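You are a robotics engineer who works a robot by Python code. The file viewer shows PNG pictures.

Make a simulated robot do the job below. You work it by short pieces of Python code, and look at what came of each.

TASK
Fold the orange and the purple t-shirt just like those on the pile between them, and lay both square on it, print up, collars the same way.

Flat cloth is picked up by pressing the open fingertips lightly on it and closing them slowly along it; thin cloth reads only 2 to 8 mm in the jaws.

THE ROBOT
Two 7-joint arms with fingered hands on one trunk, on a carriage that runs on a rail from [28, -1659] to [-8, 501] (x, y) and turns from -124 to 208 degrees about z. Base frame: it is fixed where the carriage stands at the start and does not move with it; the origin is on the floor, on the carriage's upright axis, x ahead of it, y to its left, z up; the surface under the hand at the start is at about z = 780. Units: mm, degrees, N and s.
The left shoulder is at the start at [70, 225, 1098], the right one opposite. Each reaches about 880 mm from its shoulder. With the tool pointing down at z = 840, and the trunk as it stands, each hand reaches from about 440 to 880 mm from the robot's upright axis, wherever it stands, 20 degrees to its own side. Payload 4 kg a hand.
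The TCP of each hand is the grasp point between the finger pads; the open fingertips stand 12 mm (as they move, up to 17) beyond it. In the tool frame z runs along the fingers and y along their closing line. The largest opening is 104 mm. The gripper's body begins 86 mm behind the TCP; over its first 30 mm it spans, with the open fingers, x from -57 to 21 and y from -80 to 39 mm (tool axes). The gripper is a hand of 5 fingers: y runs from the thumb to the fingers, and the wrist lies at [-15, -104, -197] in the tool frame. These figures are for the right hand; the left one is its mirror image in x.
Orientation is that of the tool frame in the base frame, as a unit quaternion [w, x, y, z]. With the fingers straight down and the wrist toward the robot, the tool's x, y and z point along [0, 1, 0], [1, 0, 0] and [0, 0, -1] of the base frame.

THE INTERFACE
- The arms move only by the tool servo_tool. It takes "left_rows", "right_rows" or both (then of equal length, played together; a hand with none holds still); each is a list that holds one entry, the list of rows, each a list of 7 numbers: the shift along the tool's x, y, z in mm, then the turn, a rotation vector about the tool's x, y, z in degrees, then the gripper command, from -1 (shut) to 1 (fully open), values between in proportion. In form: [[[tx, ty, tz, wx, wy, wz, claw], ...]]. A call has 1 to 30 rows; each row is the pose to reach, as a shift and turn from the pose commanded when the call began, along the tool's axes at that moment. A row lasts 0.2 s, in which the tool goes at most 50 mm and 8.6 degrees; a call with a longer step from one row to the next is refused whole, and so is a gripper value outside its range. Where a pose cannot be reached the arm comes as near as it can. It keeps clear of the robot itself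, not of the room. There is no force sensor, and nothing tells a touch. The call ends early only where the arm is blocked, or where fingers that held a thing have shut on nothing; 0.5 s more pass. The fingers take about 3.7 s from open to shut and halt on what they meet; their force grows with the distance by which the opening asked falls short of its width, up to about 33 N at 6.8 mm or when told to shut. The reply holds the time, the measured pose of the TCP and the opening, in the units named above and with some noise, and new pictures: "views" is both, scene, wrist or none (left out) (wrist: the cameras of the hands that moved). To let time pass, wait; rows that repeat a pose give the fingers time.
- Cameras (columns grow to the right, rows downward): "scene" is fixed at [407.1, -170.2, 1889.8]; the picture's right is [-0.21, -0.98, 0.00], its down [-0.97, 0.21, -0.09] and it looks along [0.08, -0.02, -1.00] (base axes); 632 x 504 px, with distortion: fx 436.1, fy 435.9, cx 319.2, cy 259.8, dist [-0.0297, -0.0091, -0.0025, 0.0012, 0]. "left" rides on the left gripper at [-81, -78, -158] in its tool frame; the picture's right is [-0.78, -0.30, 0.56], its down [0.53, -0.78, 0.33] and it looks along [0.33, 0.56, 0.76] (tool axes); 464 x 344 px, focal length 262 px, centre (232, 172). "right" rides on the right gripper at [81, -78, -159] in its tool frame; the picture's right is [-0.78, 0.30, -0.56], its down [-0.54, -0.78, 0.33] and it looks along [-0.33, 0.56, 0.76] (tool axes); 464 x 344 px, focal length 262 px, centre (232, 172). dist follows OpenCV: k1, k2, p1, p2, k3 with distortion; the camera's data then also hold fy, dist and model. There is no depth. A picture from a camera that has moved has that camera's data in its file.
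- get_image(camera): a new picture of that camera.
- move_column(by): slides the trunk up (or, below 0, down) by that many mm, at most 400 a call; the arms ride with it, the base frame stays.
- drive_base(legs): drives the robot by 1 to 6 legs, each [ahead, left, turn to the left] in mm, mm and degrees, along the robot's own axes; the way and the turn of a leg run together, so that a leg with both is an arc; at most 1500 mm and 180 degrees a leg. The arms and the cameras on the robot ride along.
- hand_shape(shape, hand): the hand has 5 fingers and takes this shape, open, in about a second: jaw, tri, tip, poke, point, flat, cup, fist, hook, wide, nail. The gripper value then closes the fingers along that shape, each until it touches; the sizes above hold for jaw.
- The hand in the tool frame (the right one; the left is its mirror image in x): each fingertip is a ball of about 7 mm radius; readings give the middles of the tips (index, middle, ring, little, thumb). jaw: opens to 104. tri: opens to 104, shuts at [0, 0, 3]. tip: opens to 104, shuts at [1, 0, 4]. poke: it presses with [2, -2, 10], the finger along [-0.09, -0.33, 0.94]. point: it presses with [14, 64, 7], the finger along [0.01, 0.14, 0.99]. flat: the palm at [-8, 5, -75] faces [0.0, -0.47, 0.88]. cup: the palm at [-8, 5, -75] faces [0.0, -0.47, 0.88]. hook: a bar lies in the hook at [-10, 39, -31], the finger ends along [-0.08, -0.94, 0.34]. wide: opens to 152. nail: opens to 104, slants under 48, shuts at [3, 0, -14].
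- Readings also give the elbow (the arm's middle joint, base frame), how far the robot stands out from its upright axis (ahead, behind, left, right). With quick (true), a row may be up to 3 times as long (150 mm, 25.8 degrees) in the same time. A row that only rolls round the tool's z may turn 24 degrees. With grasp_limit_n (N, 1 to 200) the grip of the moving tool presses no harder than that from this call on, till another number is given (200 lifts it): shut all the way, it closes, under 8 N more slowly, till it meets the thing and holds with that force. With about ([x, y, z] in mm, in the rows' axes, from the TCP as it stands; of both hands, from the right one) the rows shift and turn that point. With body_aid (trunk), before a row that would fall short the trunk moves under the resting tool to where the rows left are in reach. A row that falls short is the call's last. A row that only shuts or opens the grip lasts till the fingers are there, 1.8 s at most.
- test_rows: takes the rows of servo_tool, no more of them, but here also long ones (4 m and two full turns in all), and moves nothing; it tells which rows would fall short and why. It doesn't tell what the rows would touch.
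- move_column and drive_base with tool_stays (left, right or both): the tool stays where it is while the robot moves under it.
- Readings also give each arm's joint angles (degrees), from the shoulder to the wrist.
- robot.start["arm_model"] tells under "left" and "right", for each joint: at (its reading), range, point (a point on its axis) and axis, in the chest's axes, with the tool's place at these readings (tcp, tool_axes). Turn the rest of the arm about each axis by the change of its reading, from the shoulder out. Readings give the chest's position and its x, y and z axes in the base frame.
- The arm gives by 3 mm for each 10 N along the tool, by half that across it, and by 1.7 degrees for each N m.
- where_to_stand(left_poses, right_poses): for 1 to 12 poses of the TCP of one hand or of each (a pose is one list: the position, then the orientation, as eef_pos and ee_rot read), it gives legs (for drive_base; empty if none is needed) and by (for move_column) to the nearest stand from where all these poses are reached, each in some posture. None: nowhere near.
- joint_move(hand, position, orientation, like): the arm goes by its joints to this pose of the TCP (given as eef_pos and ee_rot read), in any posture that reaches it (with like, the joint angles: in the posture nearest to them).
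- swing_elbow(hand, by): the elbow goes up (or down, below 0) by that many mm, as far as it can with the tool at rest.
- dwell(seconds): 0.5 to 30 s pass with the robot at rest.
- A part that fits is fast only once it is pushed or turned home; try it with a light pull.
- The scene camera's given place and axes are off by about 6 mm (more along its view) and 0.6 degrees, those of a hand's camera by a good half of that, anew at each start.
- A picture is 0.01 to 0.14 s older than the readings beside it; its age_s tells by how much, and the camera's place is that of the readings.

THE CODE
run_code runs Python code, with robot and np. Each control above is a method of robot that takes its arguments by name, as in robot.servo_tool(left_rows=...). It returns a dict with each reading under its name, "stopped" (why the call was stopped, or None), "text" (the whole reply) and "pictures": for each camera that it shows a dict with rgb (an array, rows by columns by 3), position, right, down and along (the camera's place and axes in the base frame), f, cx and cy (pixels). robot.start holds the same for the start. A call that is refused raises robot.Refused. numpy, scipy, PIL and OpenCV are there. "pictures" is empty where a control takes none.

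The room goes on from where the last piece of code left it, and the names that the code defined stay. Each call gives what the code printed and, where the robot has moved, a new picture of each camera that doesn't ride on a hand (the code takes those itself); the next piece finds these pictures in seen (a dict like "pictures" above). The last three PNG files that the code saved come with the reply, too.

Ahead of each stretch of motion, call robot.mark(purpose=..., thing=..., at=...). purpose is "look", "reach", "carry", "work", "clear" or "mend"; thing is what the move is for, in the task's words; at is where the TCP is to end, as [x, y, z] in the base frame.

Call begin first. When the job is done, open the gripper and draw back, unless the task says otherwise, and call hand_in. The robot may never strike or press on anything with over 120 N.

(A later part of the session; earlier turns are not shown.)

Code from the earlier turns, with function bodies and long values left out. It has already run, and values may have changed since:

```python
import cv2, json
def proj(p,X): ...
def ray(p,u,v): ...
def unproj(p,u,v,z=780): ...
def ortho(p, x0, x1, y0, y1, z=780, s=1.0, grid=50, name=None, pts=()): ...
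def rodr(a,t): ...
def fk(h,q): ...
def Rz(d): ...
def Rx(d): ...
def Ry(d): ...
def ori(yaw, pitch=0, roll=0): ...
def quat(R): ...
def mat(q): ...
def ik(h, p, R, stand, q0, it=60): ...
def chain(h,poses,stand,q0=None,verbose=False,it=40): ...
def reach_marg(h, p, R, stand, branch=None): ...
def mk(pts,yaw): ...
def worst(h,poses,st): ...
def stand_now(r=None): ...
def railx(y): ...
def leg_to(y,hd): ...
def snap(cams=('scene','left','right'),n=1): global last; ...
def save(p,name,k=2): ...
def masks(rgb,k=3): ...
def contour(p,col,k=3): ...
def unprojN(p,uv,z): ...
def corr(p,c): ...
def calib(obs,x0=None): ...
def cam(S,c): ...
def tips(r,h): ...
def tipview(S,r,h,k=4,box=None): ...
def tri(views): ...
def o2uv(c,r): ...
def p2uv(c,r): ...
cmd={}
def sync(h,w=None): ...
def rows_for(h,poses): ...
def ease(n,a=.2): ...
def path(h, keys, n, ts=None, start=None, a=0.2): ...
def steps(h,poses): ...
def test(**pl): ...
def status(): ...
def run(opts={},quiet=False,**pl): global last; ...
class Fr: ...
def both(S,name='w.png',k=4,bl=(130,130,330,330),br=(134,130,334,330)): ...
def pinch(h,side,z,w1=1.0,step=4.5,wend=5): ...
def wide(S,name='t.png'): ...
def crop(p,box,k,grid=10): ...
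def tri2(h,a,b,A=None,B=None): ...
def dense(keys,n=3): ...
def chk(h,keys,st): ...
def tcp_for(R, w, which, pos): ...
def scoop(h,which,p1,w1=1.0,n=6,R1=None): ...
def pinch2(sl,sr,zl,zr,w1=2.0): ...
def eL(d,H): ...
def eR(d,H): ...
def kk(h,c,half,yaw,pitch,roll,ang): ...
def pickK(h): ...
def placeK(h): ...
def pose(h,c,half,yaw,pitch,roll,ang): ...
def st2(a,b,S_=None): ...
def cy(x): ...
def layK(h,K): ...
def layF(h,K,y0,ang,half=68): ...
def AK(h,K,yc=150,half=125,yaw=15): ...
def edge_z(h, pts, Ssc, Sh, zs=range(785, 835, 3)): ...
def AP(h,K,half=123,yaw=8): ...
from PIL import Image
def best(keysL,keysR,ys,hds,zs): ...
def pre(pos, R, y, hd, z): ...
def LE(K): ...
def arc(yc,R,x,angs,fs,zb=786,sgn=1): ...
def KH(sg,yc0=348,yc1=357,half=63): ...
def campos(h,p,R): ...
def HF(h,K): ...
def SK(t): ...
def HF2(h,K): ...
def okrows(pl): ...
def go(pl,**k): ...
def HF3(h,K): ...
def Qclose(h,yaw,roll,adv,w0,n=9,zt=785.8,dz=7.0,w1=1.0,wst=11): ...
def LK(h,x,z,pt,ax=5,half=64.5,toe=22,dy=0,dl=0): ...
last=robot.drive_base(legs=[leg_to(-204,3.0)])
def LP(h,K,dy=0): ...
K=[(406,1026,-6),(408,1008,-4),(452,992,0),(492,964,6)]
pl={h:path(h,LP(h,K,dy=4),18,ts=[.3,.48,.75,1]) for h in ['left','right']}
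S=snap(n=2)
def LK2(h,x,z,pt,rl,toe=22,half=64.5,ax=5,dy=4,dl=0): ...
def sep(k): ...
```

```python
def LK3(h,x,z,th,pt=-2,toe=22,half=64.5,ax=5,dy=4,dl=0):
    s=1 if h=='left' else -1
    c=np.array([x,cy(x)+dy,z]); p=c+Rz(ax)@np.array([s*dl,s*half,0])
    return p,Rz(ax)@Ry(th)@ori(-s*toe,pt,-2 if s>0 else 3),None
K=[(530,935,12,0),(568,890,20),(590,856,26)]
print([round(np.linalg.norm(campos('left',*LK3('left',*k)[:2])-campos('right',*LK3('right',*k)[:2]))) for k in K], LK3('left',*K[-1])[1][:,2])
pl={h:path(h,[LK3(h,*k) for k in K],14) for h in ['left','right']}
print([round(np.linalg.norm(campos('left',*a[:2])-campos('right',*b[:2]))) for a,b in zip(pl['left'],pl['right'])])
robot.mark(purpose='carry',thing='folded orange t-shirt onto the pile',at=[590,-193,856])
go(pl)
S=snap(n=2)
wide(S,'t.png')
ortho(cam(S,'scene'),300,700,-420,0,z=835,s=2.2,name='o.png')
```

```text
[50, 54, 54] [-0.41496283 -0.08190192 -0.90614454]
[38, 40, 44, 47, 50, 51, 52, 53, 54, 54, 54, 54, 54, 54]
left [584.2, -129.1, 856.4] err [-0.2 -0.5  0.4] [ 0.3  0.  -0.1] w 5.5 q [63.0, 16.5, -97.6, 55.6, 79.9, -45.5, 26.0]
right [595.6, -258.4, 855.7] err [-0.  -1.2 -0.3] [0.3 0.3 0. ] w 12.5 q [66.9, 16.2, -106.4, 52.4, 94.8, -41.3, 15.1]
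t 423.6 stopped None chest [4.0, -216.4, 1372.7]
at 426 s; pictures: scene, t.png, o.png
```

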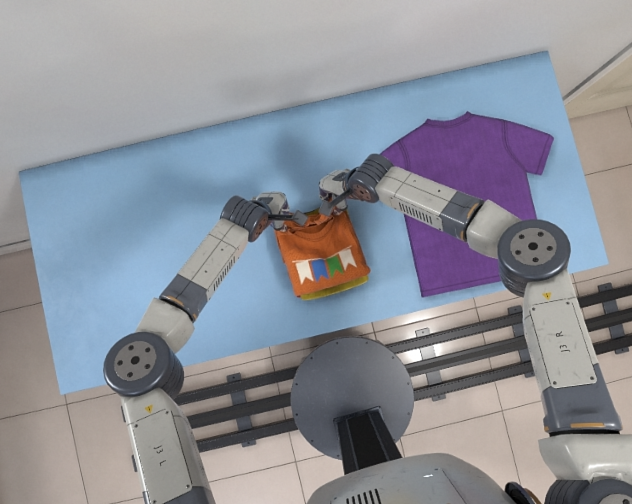

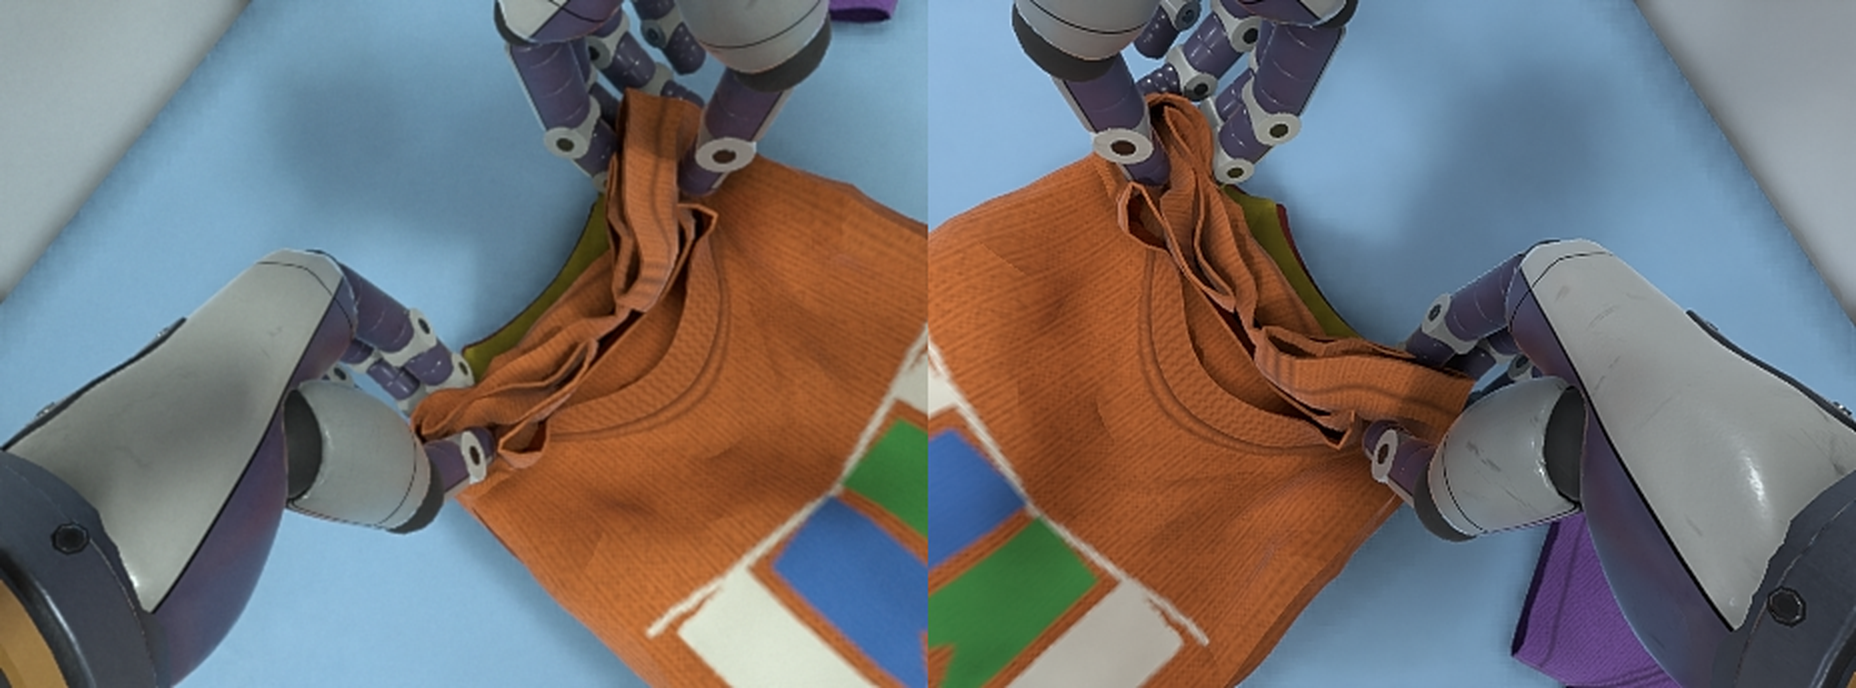

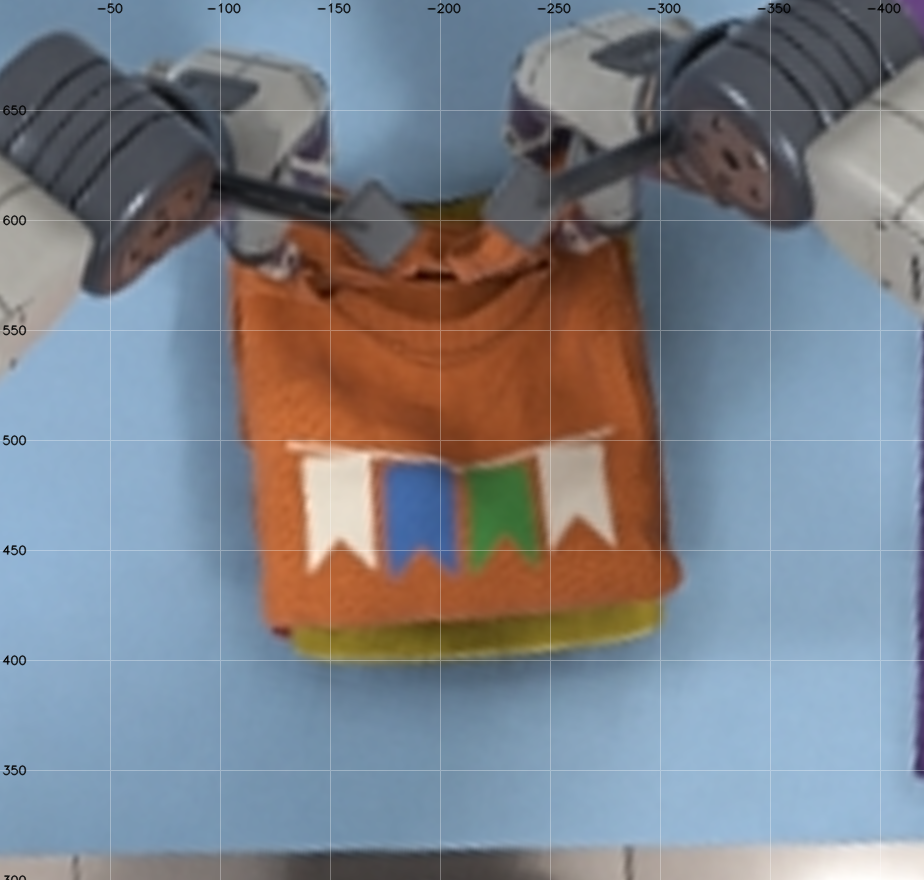

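```python
def relz(h,steps):
    # thumb-based release: (fwd, up, out, w, th)
    s=1 if h=='left' else -1
    p,R,w=cmd[h]; w0=max(last[h+'_width'],5); t0=p+R@np.array([0,-(w0+14)/2,3.3]); out=[]
    for f,u,o,ww,th in steps:
        Rr=LK3(h,590,850,th)[1]
        out.append((tcp_for(Rr,ww,'thumb',t0+Rz(5)@np.array([f,s*o,u])),Rr,ww))
    return out
st=[(0,-3,0,16,26),(1,-4,0,21,25),(3,-4,0,26,24),(6,-4,0,31,23),(11,-3,0,36,22),(18,-1,0,40,20),(26,3,1,42,18),(33,12,3,42,16),(38,28,6,42,13),(38,50,12,40,9),(33,75,20,36,5),(26,98,30,32,1),(20,112,38,29,-1),(18,117,42,28,-2)]
pl={h:relz(h,st) for h in ['left','right']}
print([p[0].round(0).tolist() for p in pl['left']])
print([round(np.linalg.norm(campos('left',*a[:2])-campos('right',*b[:2]))) for a,b in zip(pl['left'],pl['right'])])
```

```text
[[589.0, -130.0, 851.0], [592.0, -131.0, 849.0], [597.0, -131.0, 849.0], [602.0, -132.0, 848.0], [609.0, -132.0, 849.0], [618.0, -132.0, 851.0], [627.0, -131.0, 856.0], [634.0, -128.0, 866.0], [639.0, -125.0, 883.0], [637.0, -118.0, 907.0], [630.0, -110.0, 934.0], [620.0, -100.0, 958.0], [611.0, -93.0, 973.0], [609.0, -89.0, 978.0]]
[52, 50, 48, 46, 44, 43, 44, 48, 54, 67, 84, 106, 123, 131]
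at 426 s; pictures: none, as the robot has not moved
```

```python
robot.mark(purpose='clear',thing='orange t-shirt on the pile',at=[614,-195,978])
go(pl)
S=snap(n=2)
wide(S,'t.png')
ortho(cam(S,'scene'),300,700,-420,0,z=835,s=2.2,name='o.png')
```

```text
left [608.9, -89.6, 978.2] err [ 0.3 -1.  -0.2] [-0.1 -0.  -0. ] w 28.4 q [71.9, 35.4, -100.1, 92.0, 36.2, -43.1, 62.9]
right [623.8, -294.2, 980.0] err [ 0.2 -0.2  0.3] [-0.2 -0.1  0. ] w 29.3 q [79.9, 36.0, -110.9, 90.5, 41.9, -33.3, 61.9]
t 430.5 stopped None chest [4.3, -216.2, 1372.8]
at 431 s; pictures: scene, t.png, o.png
```

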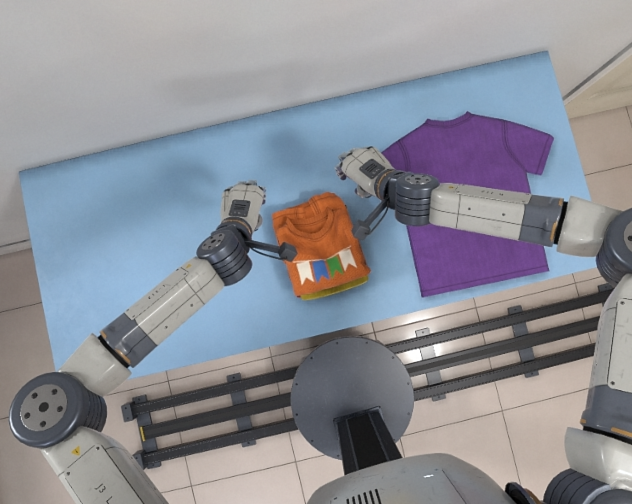

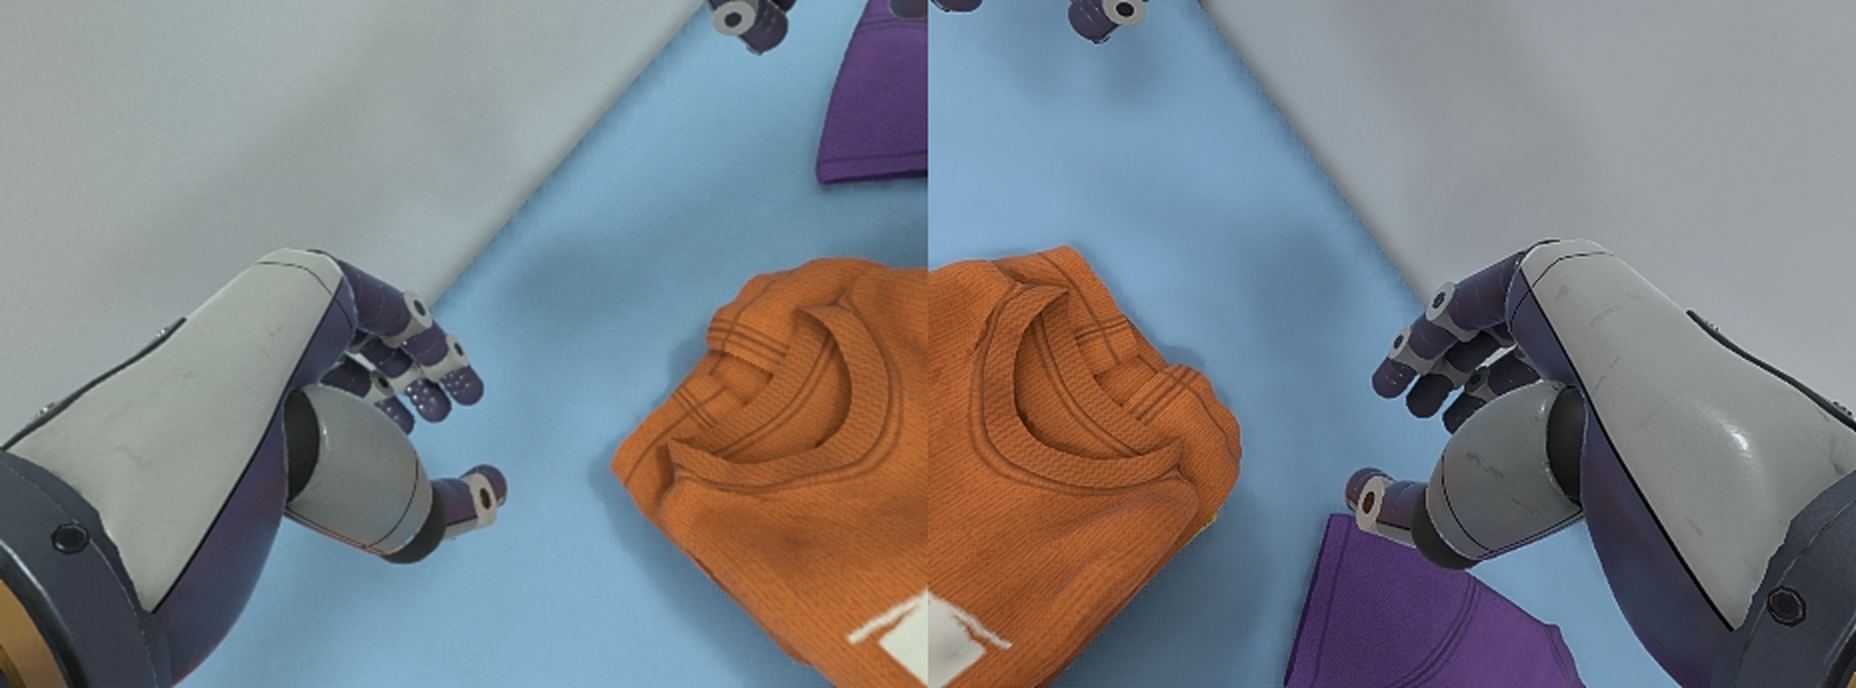

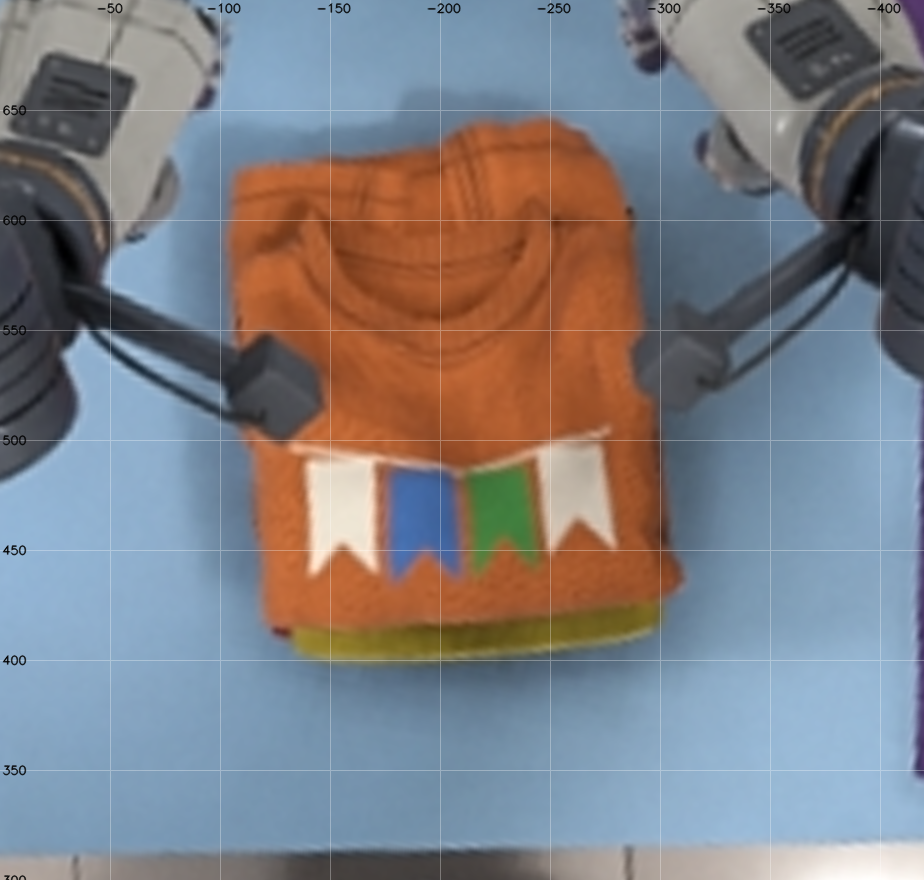

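```python
S=snap(('left','right','scene'),n=4)
a=crop(S['left'],(290,110,464,344),5); b=crop(S['right'],(0,110,174,344),5)
Image.fromarray(np.hstack([a,b])).save('t.png')
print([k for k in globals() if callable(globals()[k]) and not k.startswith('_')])
```

```text
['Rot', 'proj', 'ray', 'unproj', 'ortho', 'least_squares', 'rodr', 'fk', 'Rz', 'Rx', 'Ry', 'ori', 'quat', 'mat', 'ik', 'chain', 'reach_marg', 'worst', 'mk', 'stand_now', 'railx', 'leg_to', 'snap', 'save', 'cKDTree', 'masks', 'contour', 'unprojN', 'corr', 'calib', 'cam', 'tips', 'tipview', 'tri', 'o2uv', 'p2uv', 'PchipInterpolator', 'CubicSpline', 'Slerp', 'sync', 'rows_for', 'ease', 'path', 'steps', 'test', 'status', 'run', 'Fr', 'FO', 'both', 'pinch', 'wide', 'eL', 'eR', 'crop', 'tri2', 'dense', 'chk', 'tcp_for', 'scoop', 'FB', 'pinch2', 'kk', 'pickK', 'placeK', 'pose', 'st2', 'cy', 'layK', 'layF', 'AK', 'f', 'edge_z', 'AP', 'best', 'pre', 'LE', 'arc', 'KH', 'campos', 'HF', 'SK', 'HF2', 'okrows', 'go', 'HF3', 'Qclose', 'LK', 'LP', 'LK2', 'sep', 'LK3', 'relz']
at 431 s; pictures: t.png
```

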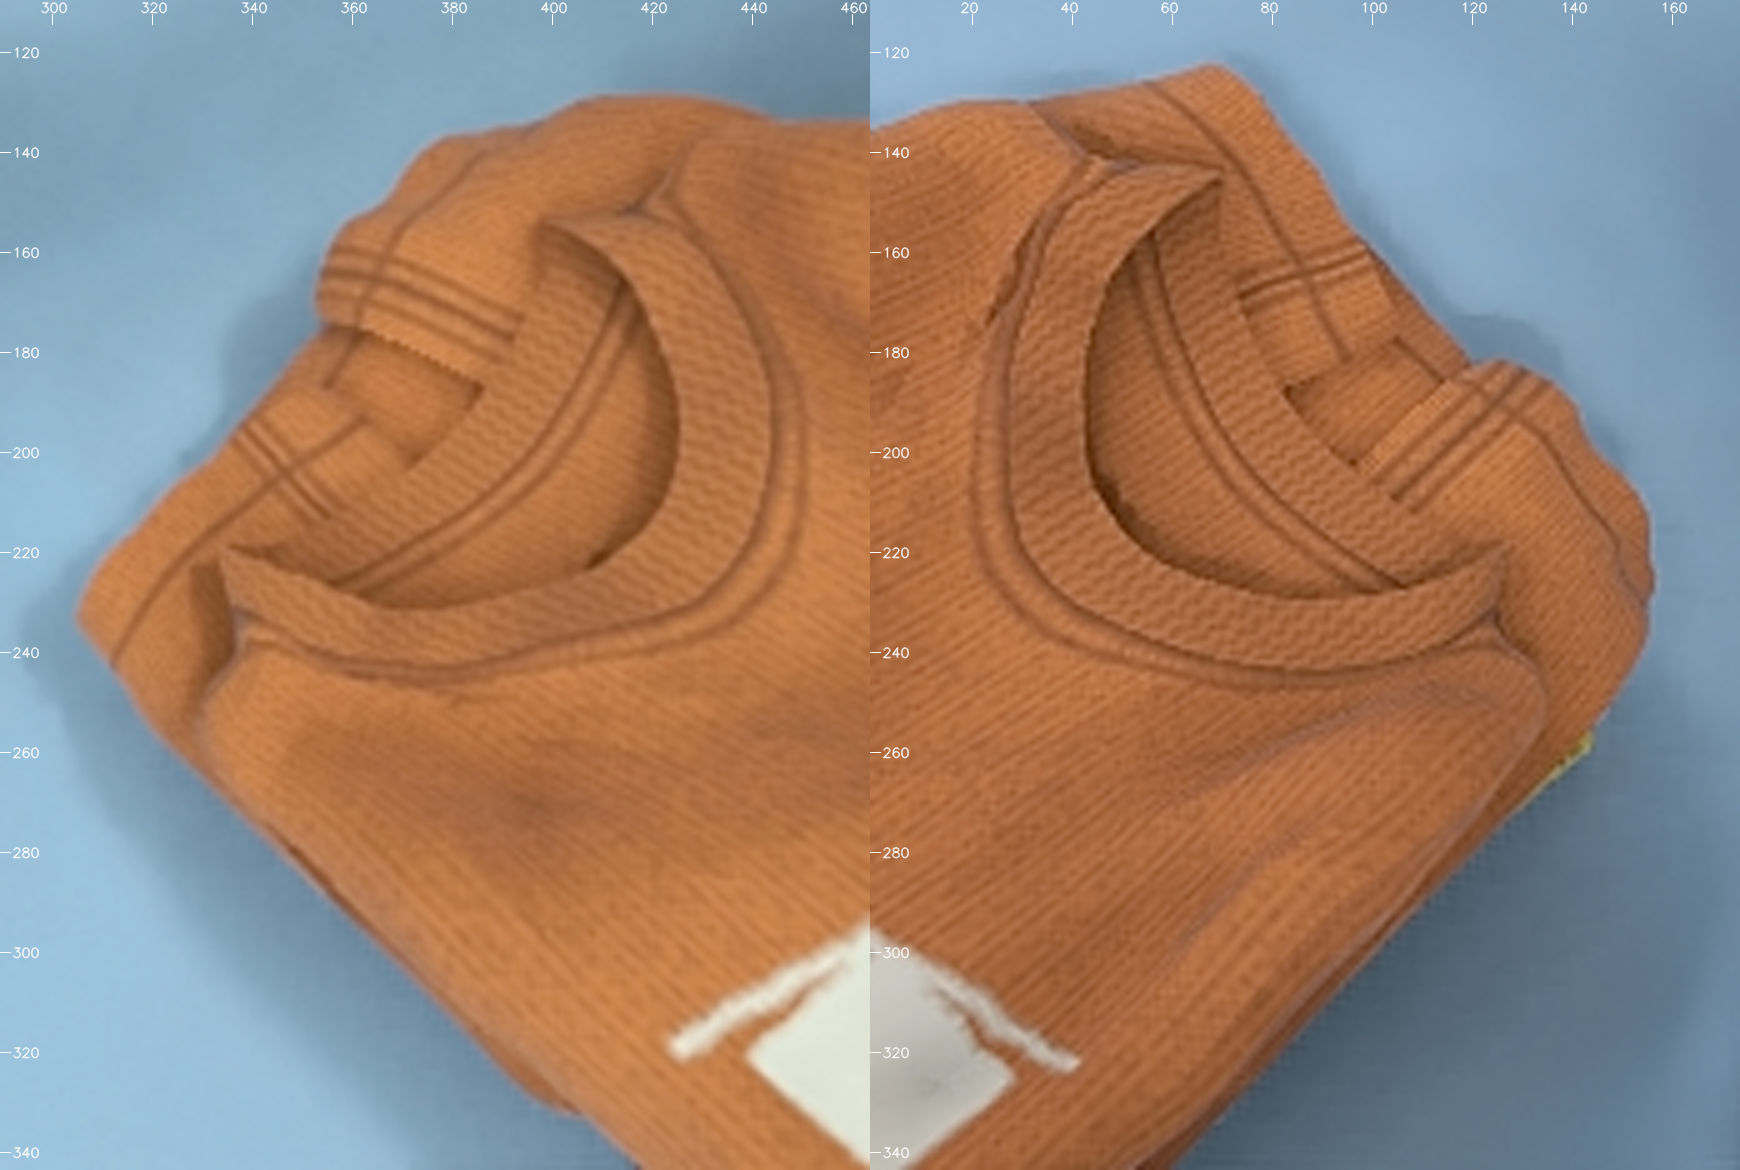

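```python
for n,a,b in [('tipL',(334,218),(69,143.5)),('tipR',(397,153.5),(127,218)),('neckL',(337,232),(46,141)),('neckR',(418,152),(124,234)),('shL',(329,254),(32,130)),('shR',(429,135),(134,255)),('hemL',(305,232),(69,122)),('hemR',(410,129),(155,230)),('flapLcorner',(362,194),(95.5,181.5)),('flapRcorner',(353,170),(125,181)),('backneck1',(386,186),(97,202)),('backneck2',(370,203),(82,187)),('hemstitchL',(337,194),(99,159)),('frontneck',(420,214),(48,214)),('hemstitch c',(354,187),(104,177))]:
    print(n,st2(a,b))
```

```text
tipL (array([ 603. , -143.7,  852.3]), np.float64(0.5))
tipR (array([ 611.5, -240.6,  837.3]), np.float64(1.4))
neckL (array([ 586.5, -135.6,  858.4]), np.float64(4.4))
neckR (array([ 598.7, -253.4,  835.8]), np.float64(0.0))
shL (array([ 584. , -112.5,  842.1]), np.float64(1.3))
shR (array([ 601.2, -277.6,  828.9]), np.float64(9.8))
hemL (array([ 625.5, -108. ,  826.5]), np.float64(0.9))
hemR (array([ 623.9, -269.9,  839.8]), np.float64(5.7))
flapLcorner (array([ 610.7, -185.3,  826.2]), np.float64(0.4))
flapRcorner (array([ 638.1, -201. ,  827.6]), np.float64(0.2))
backneck1 (array([ 598. , -207.3,  829.1]), np.float64(0.3))
backneck2 (array([ 597.4, -183.3,  823.5]), np.float64(2.3))
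hemstitchL (array([ 625.5, -166.4,  837.2]), np.float64(1.7))
frontneck (array([ 551.9, -199.4,  850.6]), np.float64(1.6))
hemstitch c (array([ 620.9, -185.6,  829.2]), np.float64(1.6))
at 431 s; pictures: none, as the robot has not moved
```

```python
from scipy.ndimage import gaussian_filter as gf
def hmap(S,x0,x1,y0,y1,zs,s=2,sig=4):
    A=cam(S,'left');B=cam(S,'right'); sc=[]
    for z in zs:
        im=[]
        for c in (A,B):
            g=np.log(ortho(c,x0,x1,y0,y1,z=z,s=s,grid=0).astype(float).sum(-1)+10); im.append(gf(g,.6*s)-gf(g,2.5*s))
        a,b=im; k=sig*s
        sc.append(gf(a*b,k)/np.sqrt(gf(a*a,k)*gf(b*b,k)+1e-10))
    sc=np.array(sc); return np.array(zs)[sc.argmax(0)],sc.max(0)
Z,Q=hmap(S,520,650,-300,-95,np.arange(815,868,1.))
base=ortho(cam(S,'scene'),520,650,-300,-95,z=838,s=8,grid=0)
l=ortho(cam(S,'left'),520,650,-300,-95,z=840,s=8,grid=0); r=ortho(cam(S,'right'),520,650,-300,-95,z=835,s=8,grid=0)
base=np.hstack([l[:,:820],r[:,820:]]).copy()
for x in range(525,650,8):
    for y in range(-295,-95,8):
        i=int((650-x)*2);j=int((-95-y)*2)
        if Q[i,j]>.55: cv2.putText(base,'%d'%(Z[i,j]-800),(j*4-10,i*4+5),0,.55,(255,255,255) if Q[i,j]>.7 else (0,0,0),1,cv2.LINE_AA)
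for x in range(530,650,20): cv2.putText(base,str(x),(0,(650-x)*8+5),0,.6,(0,0,255),2)
for y in range(-280,-95,20): cv2.putText(base,str(y),((-95-y)*8-25,15),0,.6,(0,0,255),2)
Image.fromarray(base).save('t.png')
```

```text
at 431 s; pictures: t.png
```

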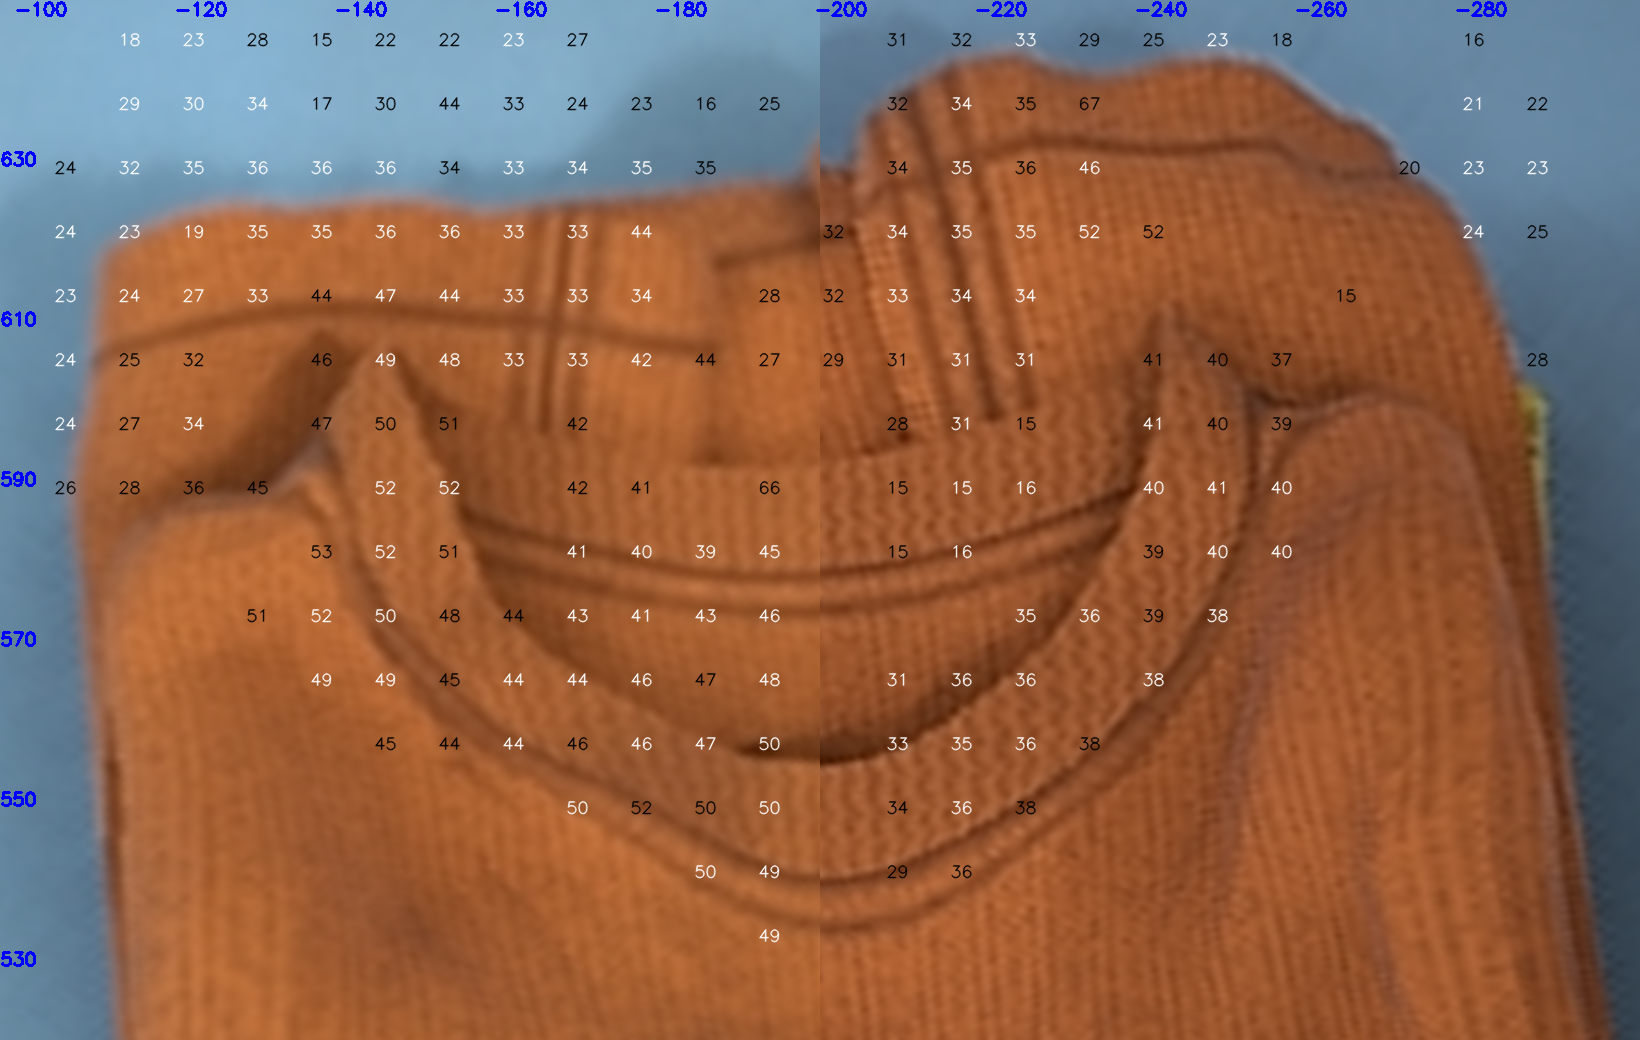

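```python
RL=ori(5,6,-14); RR=ori(5,5,14)
pL=tcp_for(RL,30,'fingers',[606,-125,841.5]); pR=tcp_for(RR,30,'fingers',[618,-264,841.5])
print(pL,pR,np.linalg.norm(campos('left',pL,RL)-campos('right',pR,RR)))
up=np.array([0,0,30.])
pl=dict(left=path('left',[(pL+up,RL,30),(pL,RL,30)],13,ts=[.7,1]),right=path('right',[(pR+up,RR,30),(pR,RR,30)],13,ts=[.7,1]))
print([round(np.linalg.norm(campos('left',*a[:2])-campos('right',*b[:2]))) for a,b in zip(pl['left'],pl['right'])])
r=test(**pl)
```

```text
[ 584.53957764 -125.85759048  847.85254364] [ 596.6095004  -266.89137941  847.47716086] 61.16256580994467
[125, 113, 98, 85, 75, 67, 62, 60, 61, 61, 61, 61, 61]
left steps (np.float64(16.7), np.float64(3.5))
right steps (np.float64(16.4), np.float64(3.4))
every row is in reach
left fingertips at the last pose, as now bent (base frame): [[605.0, -131.0, 843.0], [603.0, -115.0, 839.0], [603.0, -97.0, 839.0], [604.0, -80.0, 847.0], [563.0, -129.0, 847.0]]
right fingertips at the last pose, as now bent (base frame): [[616.0, -259.0, 843.0], [618.0, -275.0, 839.0], [620.0, -293.0, 839.0], [624.0, -309.0, 847.0], [574.0, -269.0, 846.0]]
at 431 s; pictures: scene
```

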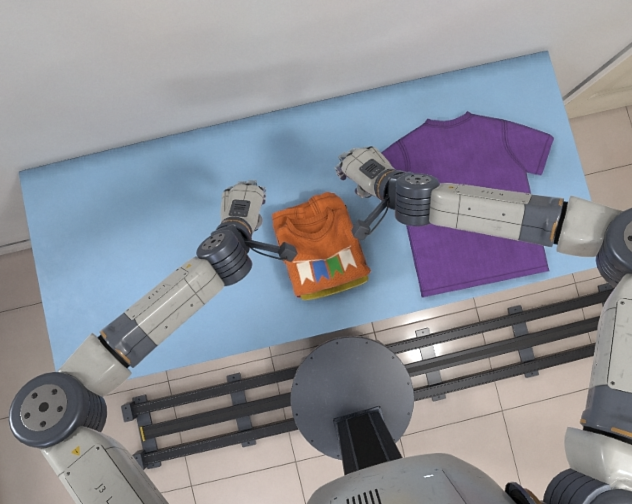

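```python
pL=tcp_for(RL,30,'fingers',[607,-126,840.5]); pR=tcp_for(RR,30,'fingers',[618,-263,840.5])
pl=dict(left=path('left',[(pL+up,RL,30),(pL,RL,30)],12,ts=[.7,1]),right=path('right',[(pR+up,RR,30),(pR,RR,30)],12,ts=[.7,1]))
robot.mark(purpose='reach',thing="orange t-shirt's shoulders",at=[591,-196,847])
go(pl)
S=snap(('left','right'),n=2)
wide(S,'t.png')
print(tips(last,'left').round(0)); print(tips(last,'right').round(0))
```

```text
left [585.4, -127.2, 846.9] err [-0.1 -0.3  0. ] [ 0.1 -0.1  0.1] w 29.0 q [54.8, 24.6, -94.0, 74.3, 30.4, -41.9, 84.3]
right [597.1, -266.6, 846.6] err [ 0.5 -0.7  0.1] [-0.  -0.1  0. ] w 30.4 q [60.0, 26.8, -102.5, 74.0, 33.9, -34.3, 84.0]
t 433.3 stopped None chest [4.0, -216.3, 1373.3]
[[ 607. -131.  842.]
 [ 604. -116.  838.]
 [ 604.  -98.  838.]
 [ 607.  -80.  845.]
 [ 563. -129.  846.]]
[[ 618. -258.  842.]
 [ 619. -275.  838.]
 [ 622. -291.  838.]
 [ 624. -308.  846.]
 [ 574. -268.  846.]]
at 433 s; pictures: scene, t.png
```

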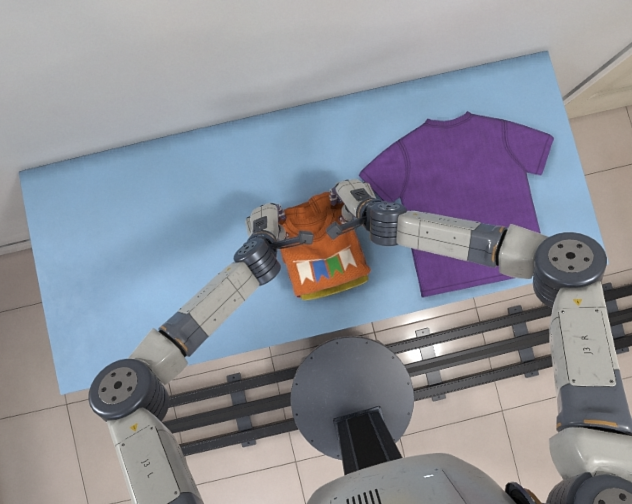

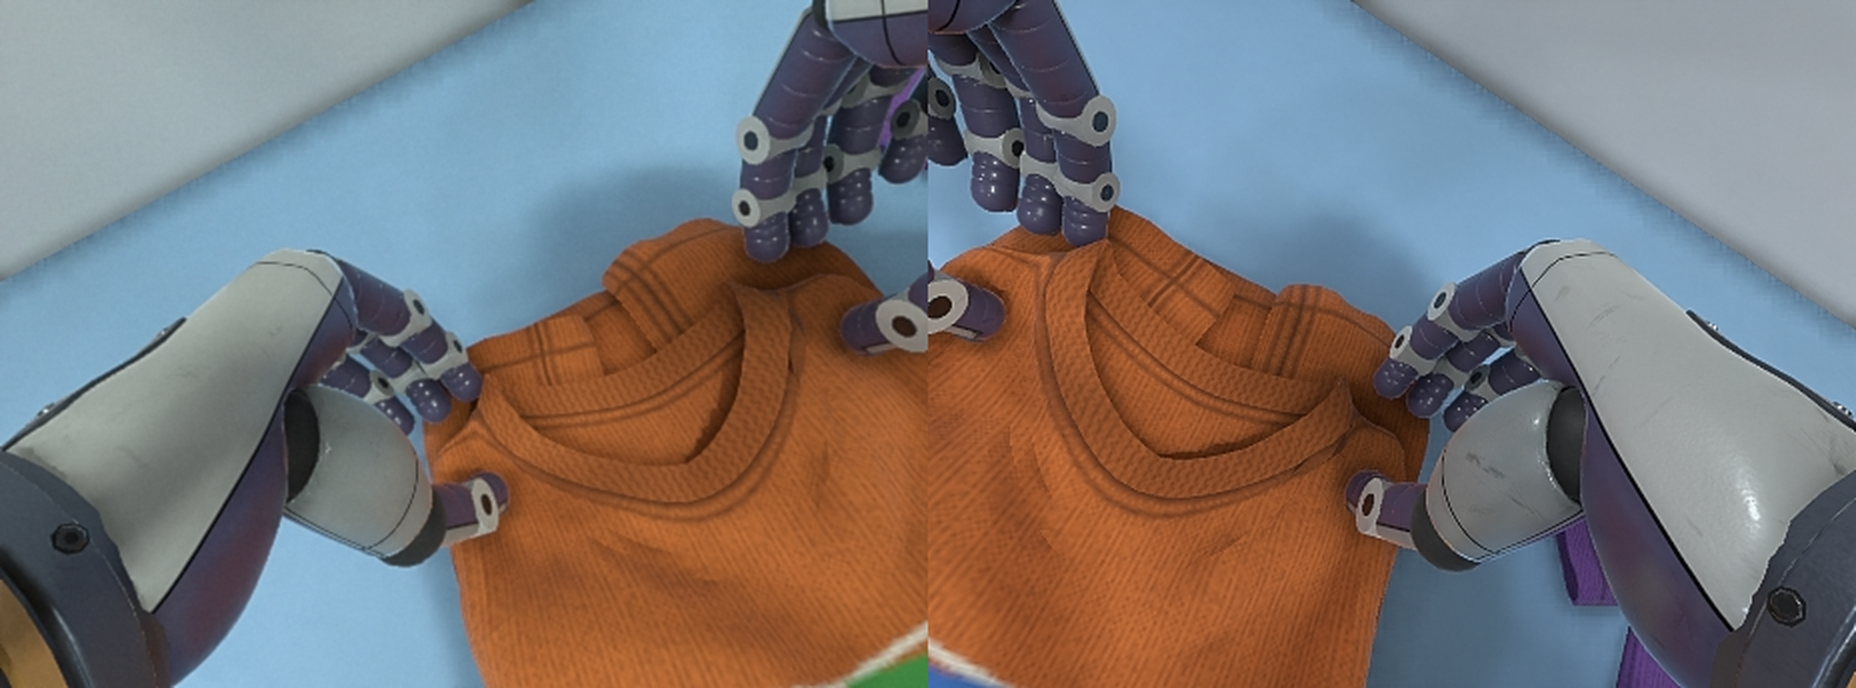

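```python
robot.mark(purpose='work',thing="orange t-shirt's collar half",at=[606,-195,858])
pl={}
for h,F in dict(left=[604,-126,840.5],right=[615,-263,840.5]).items():
    a=scoop(h,'fingers',F,1.0,n=7)
    a+= path(h,[(a[-1][0]+np.array([4,0.3,13]),None,None)],3,start=a[-1])
    pl[h]=a
go(pl)
S=snap(n=2)
wide(S,'t.png')
ortho(cam(S,'scene'),300,700,-420,0,z=835,s=2.2,name='o.png')
```

```text
left [600.0, -126.1, 858.3] err [ 0.1 -0.7 -0.1] [ 0.  -0.2  0.1] w 0.0 q [56.4, 24.1, -93.5, 72.9, 33.5, -41.9, 81.6]
right [611.1, -265.0, 858.5] err [ 0.1 -0.6  0.2] [-0.  -0.1  0.1] w 0.0 q [62.7, 26.0, -104.1, 72.7, 37.7, -33.7, 82.4]
t 436.7 stopped None chest [4.0, -216.2, 1372.8]
at 437 s; pictures: scene, t.png, o.png
```

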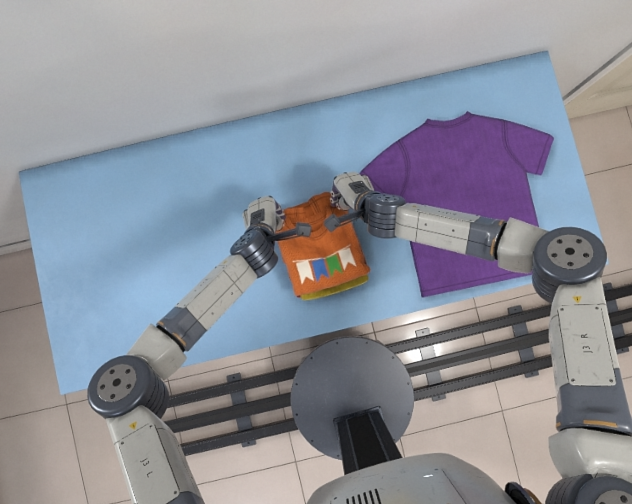

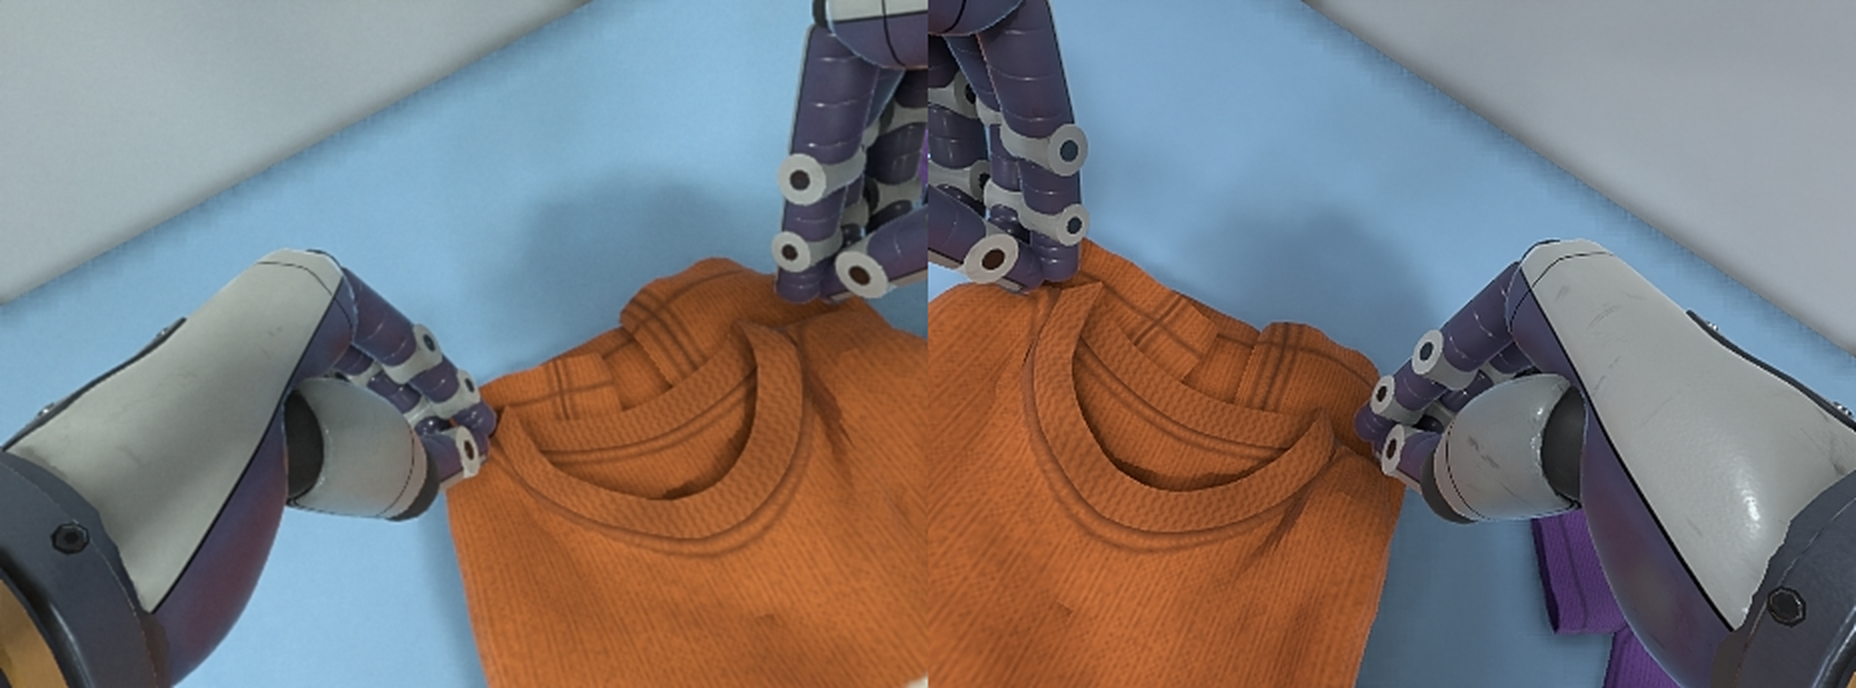

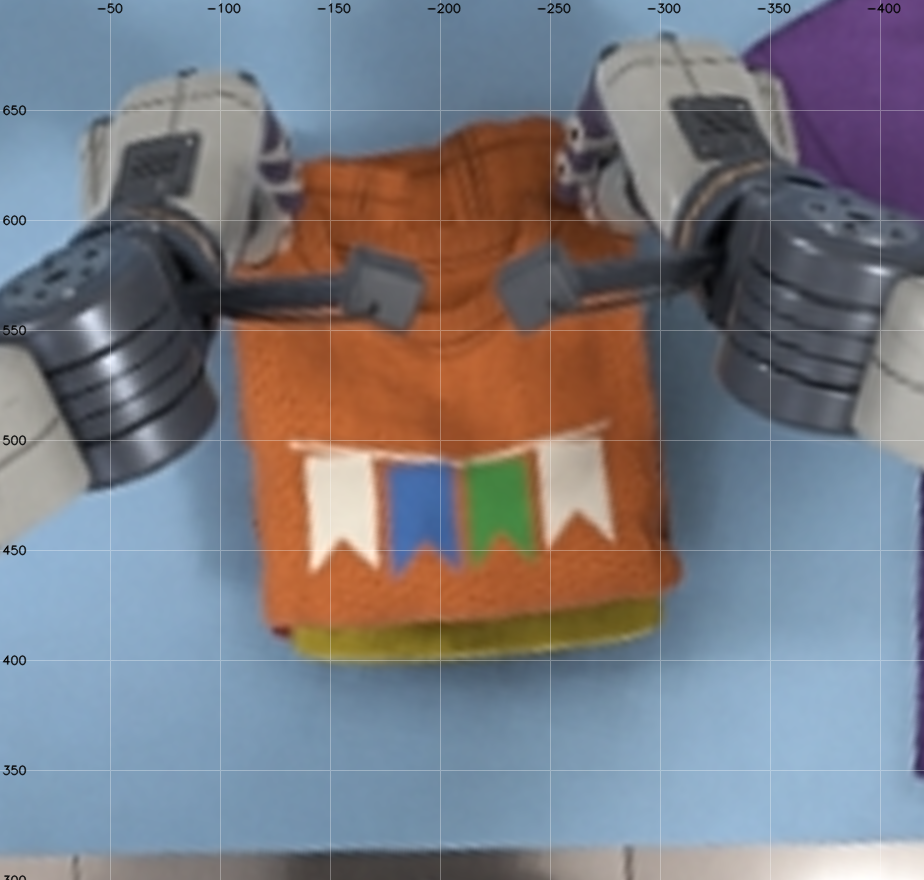

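```python
S=snap(('left','right'),n=3)
a=crop(S['left'],(220,110,464,290),4); b=crop(S['right'],(0,110,244,290),4)
Image.fromarray(np.hstack([a,b])).save('t.png')
print(st2((250,203),(86,142)),st2((368,161),(198,208)),st2((246,226),(60,143)),st2((390,164),(205,223)))
```

```text
(array([ 614.8, -138.7,  830.8]), np.float64(3.3)) (array([ 616.5, -241.9,  822. ]), np.float64(4.3)) (array([ 596. , -132.9,  846.1]), np.float64(5.1)) (array([ 605.5, -252.4,  829.8]), np.float64(4.2))
at 437 s; pictures: t.png
```

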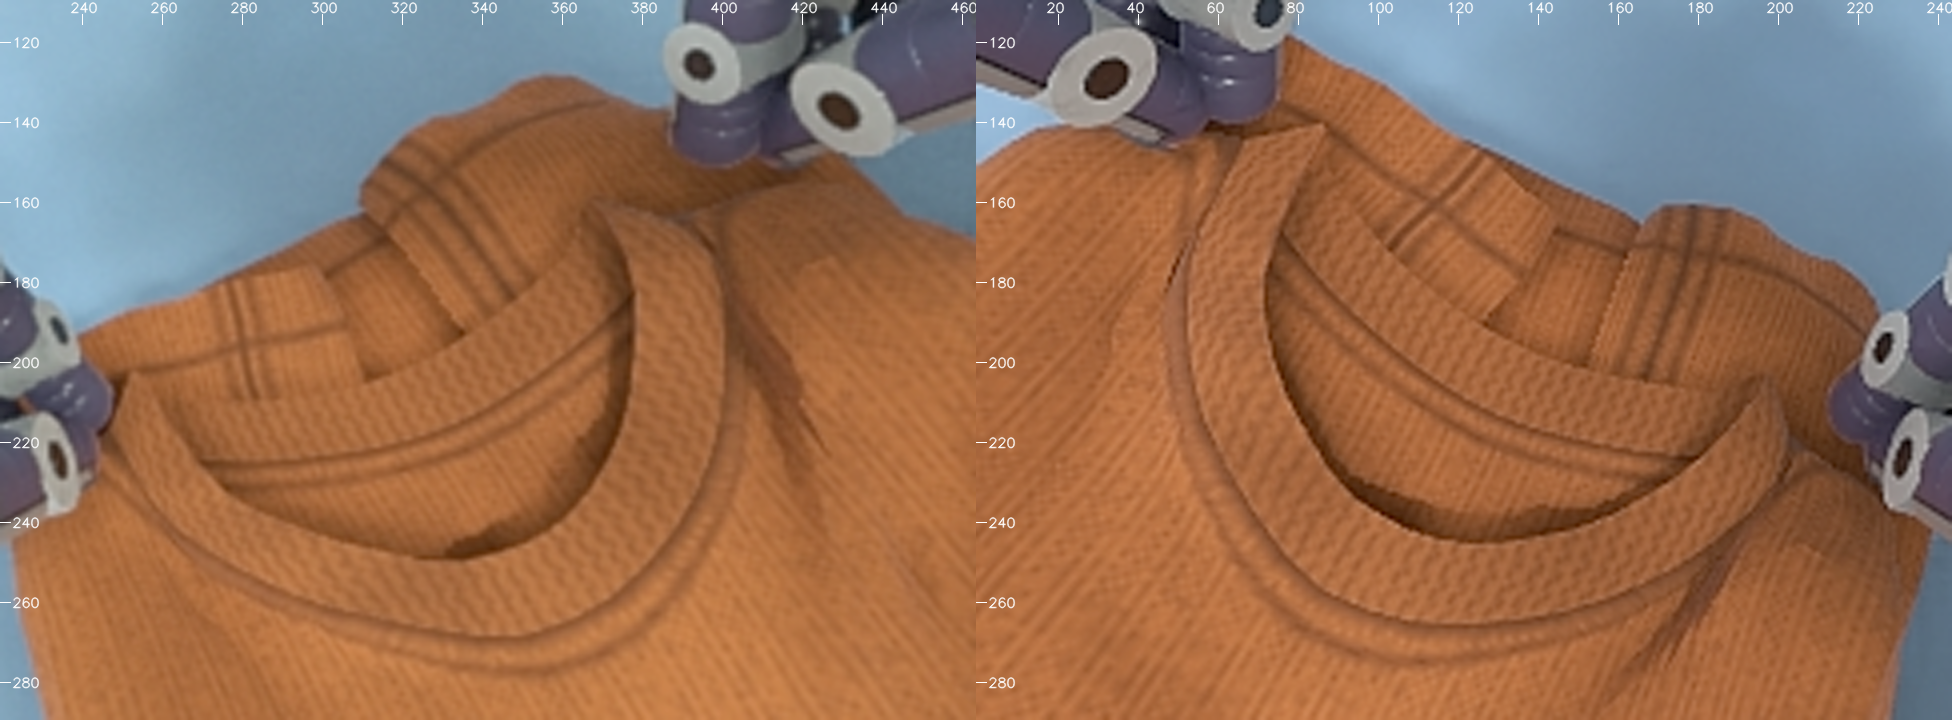

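```python
C_=cam(S,'left');D_=cam(S,'right')
print(unproj(C_,250.5,202,846).round(0),unproj(D_,86,140.5,846).round(0),unproj(C_,367,160,837).round(0),unproj(D_,196.5,203.5,837).round(0),unproj(C_,412,159,840).round(0),unproj(D_,213,225,840).round(0),unproj(D_,52,146,846).round(0))
RL=ori(5,0,-13); RR=ori(5,0,13)
TL=np.array([574,-128,835.5]); TR=np.array([585,-265,835.])
pL=tcp_for(RL,24,'thumb',TL); pR=tcp_for(RR,24,'thumb',TR)
u=np.array([0,0,20.])
pl=dict(left=path('left',[(pL+u,RL,24),(pL+u,RL,24),(pL,RL,24)],9,ts=[.45,.55,1]),right=path('right',[(pR+u,RR,24),(pR+u,RR,24),(pR,RR,24)],9,ts=[.45,.55,1]))
print([round(np.linalg.norm(campos('left',*a[:2])-campos('right',*b[:2]))) for a,b in zip(pl['left'],pl['right'])])
robot.mark(purpose='mend',thing="orange t-shirt's shoulders",at=[598,-195,839])
go(pl)
S=snap(('left','right'),n=2)
wide(S,'t.png')
print(tips(last,'left').round(0)); print(tips(last,'right').round(0))
```

```text
[ 611. -142.  846.] [ 609. -145.  846.] [ 614. -237.  837.] [ 612. -238.  837.] [ 602. -263.  840.] [ 603. -258.  840.] [ 593. -130.  846.]
[58, 56, 54, 53, 52, 52, 52, 52, 52]
left [592.3, -126.1, 840.6] err [-0.6 -0.5  1.9] [0.1 0.3 0.1] w 22.7 q [52.3, 24.1, -93.1, 73.8, 19.6, -41.5, 89.7]
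right [603.2, -264.5, 839.8] err [-0.8 -0.4  1.6] [-0.2 -0.1  0. ] w 24.2 q [56.9, 26.2, -100.3, 73.3, 22.3, -34.7, 89.9]
t 439.6 stopped None chest [3.0, -216.3, 1373.6]
[[ 612. -130.  838.]
 [ 610. -114.  835.]
 [ 609.  -98.  834.]
 [ 609.  -80.  843.]
 [ 572. -128.  838.]]
[[ 622. -256.  837.]
 [ 623. -273.  833.]
 [ 626. -290.  834.]
 [ 628. -306.  841.]
 [ 583. -266.  837.]]
at 441 s; pictures: scene, t.png
```

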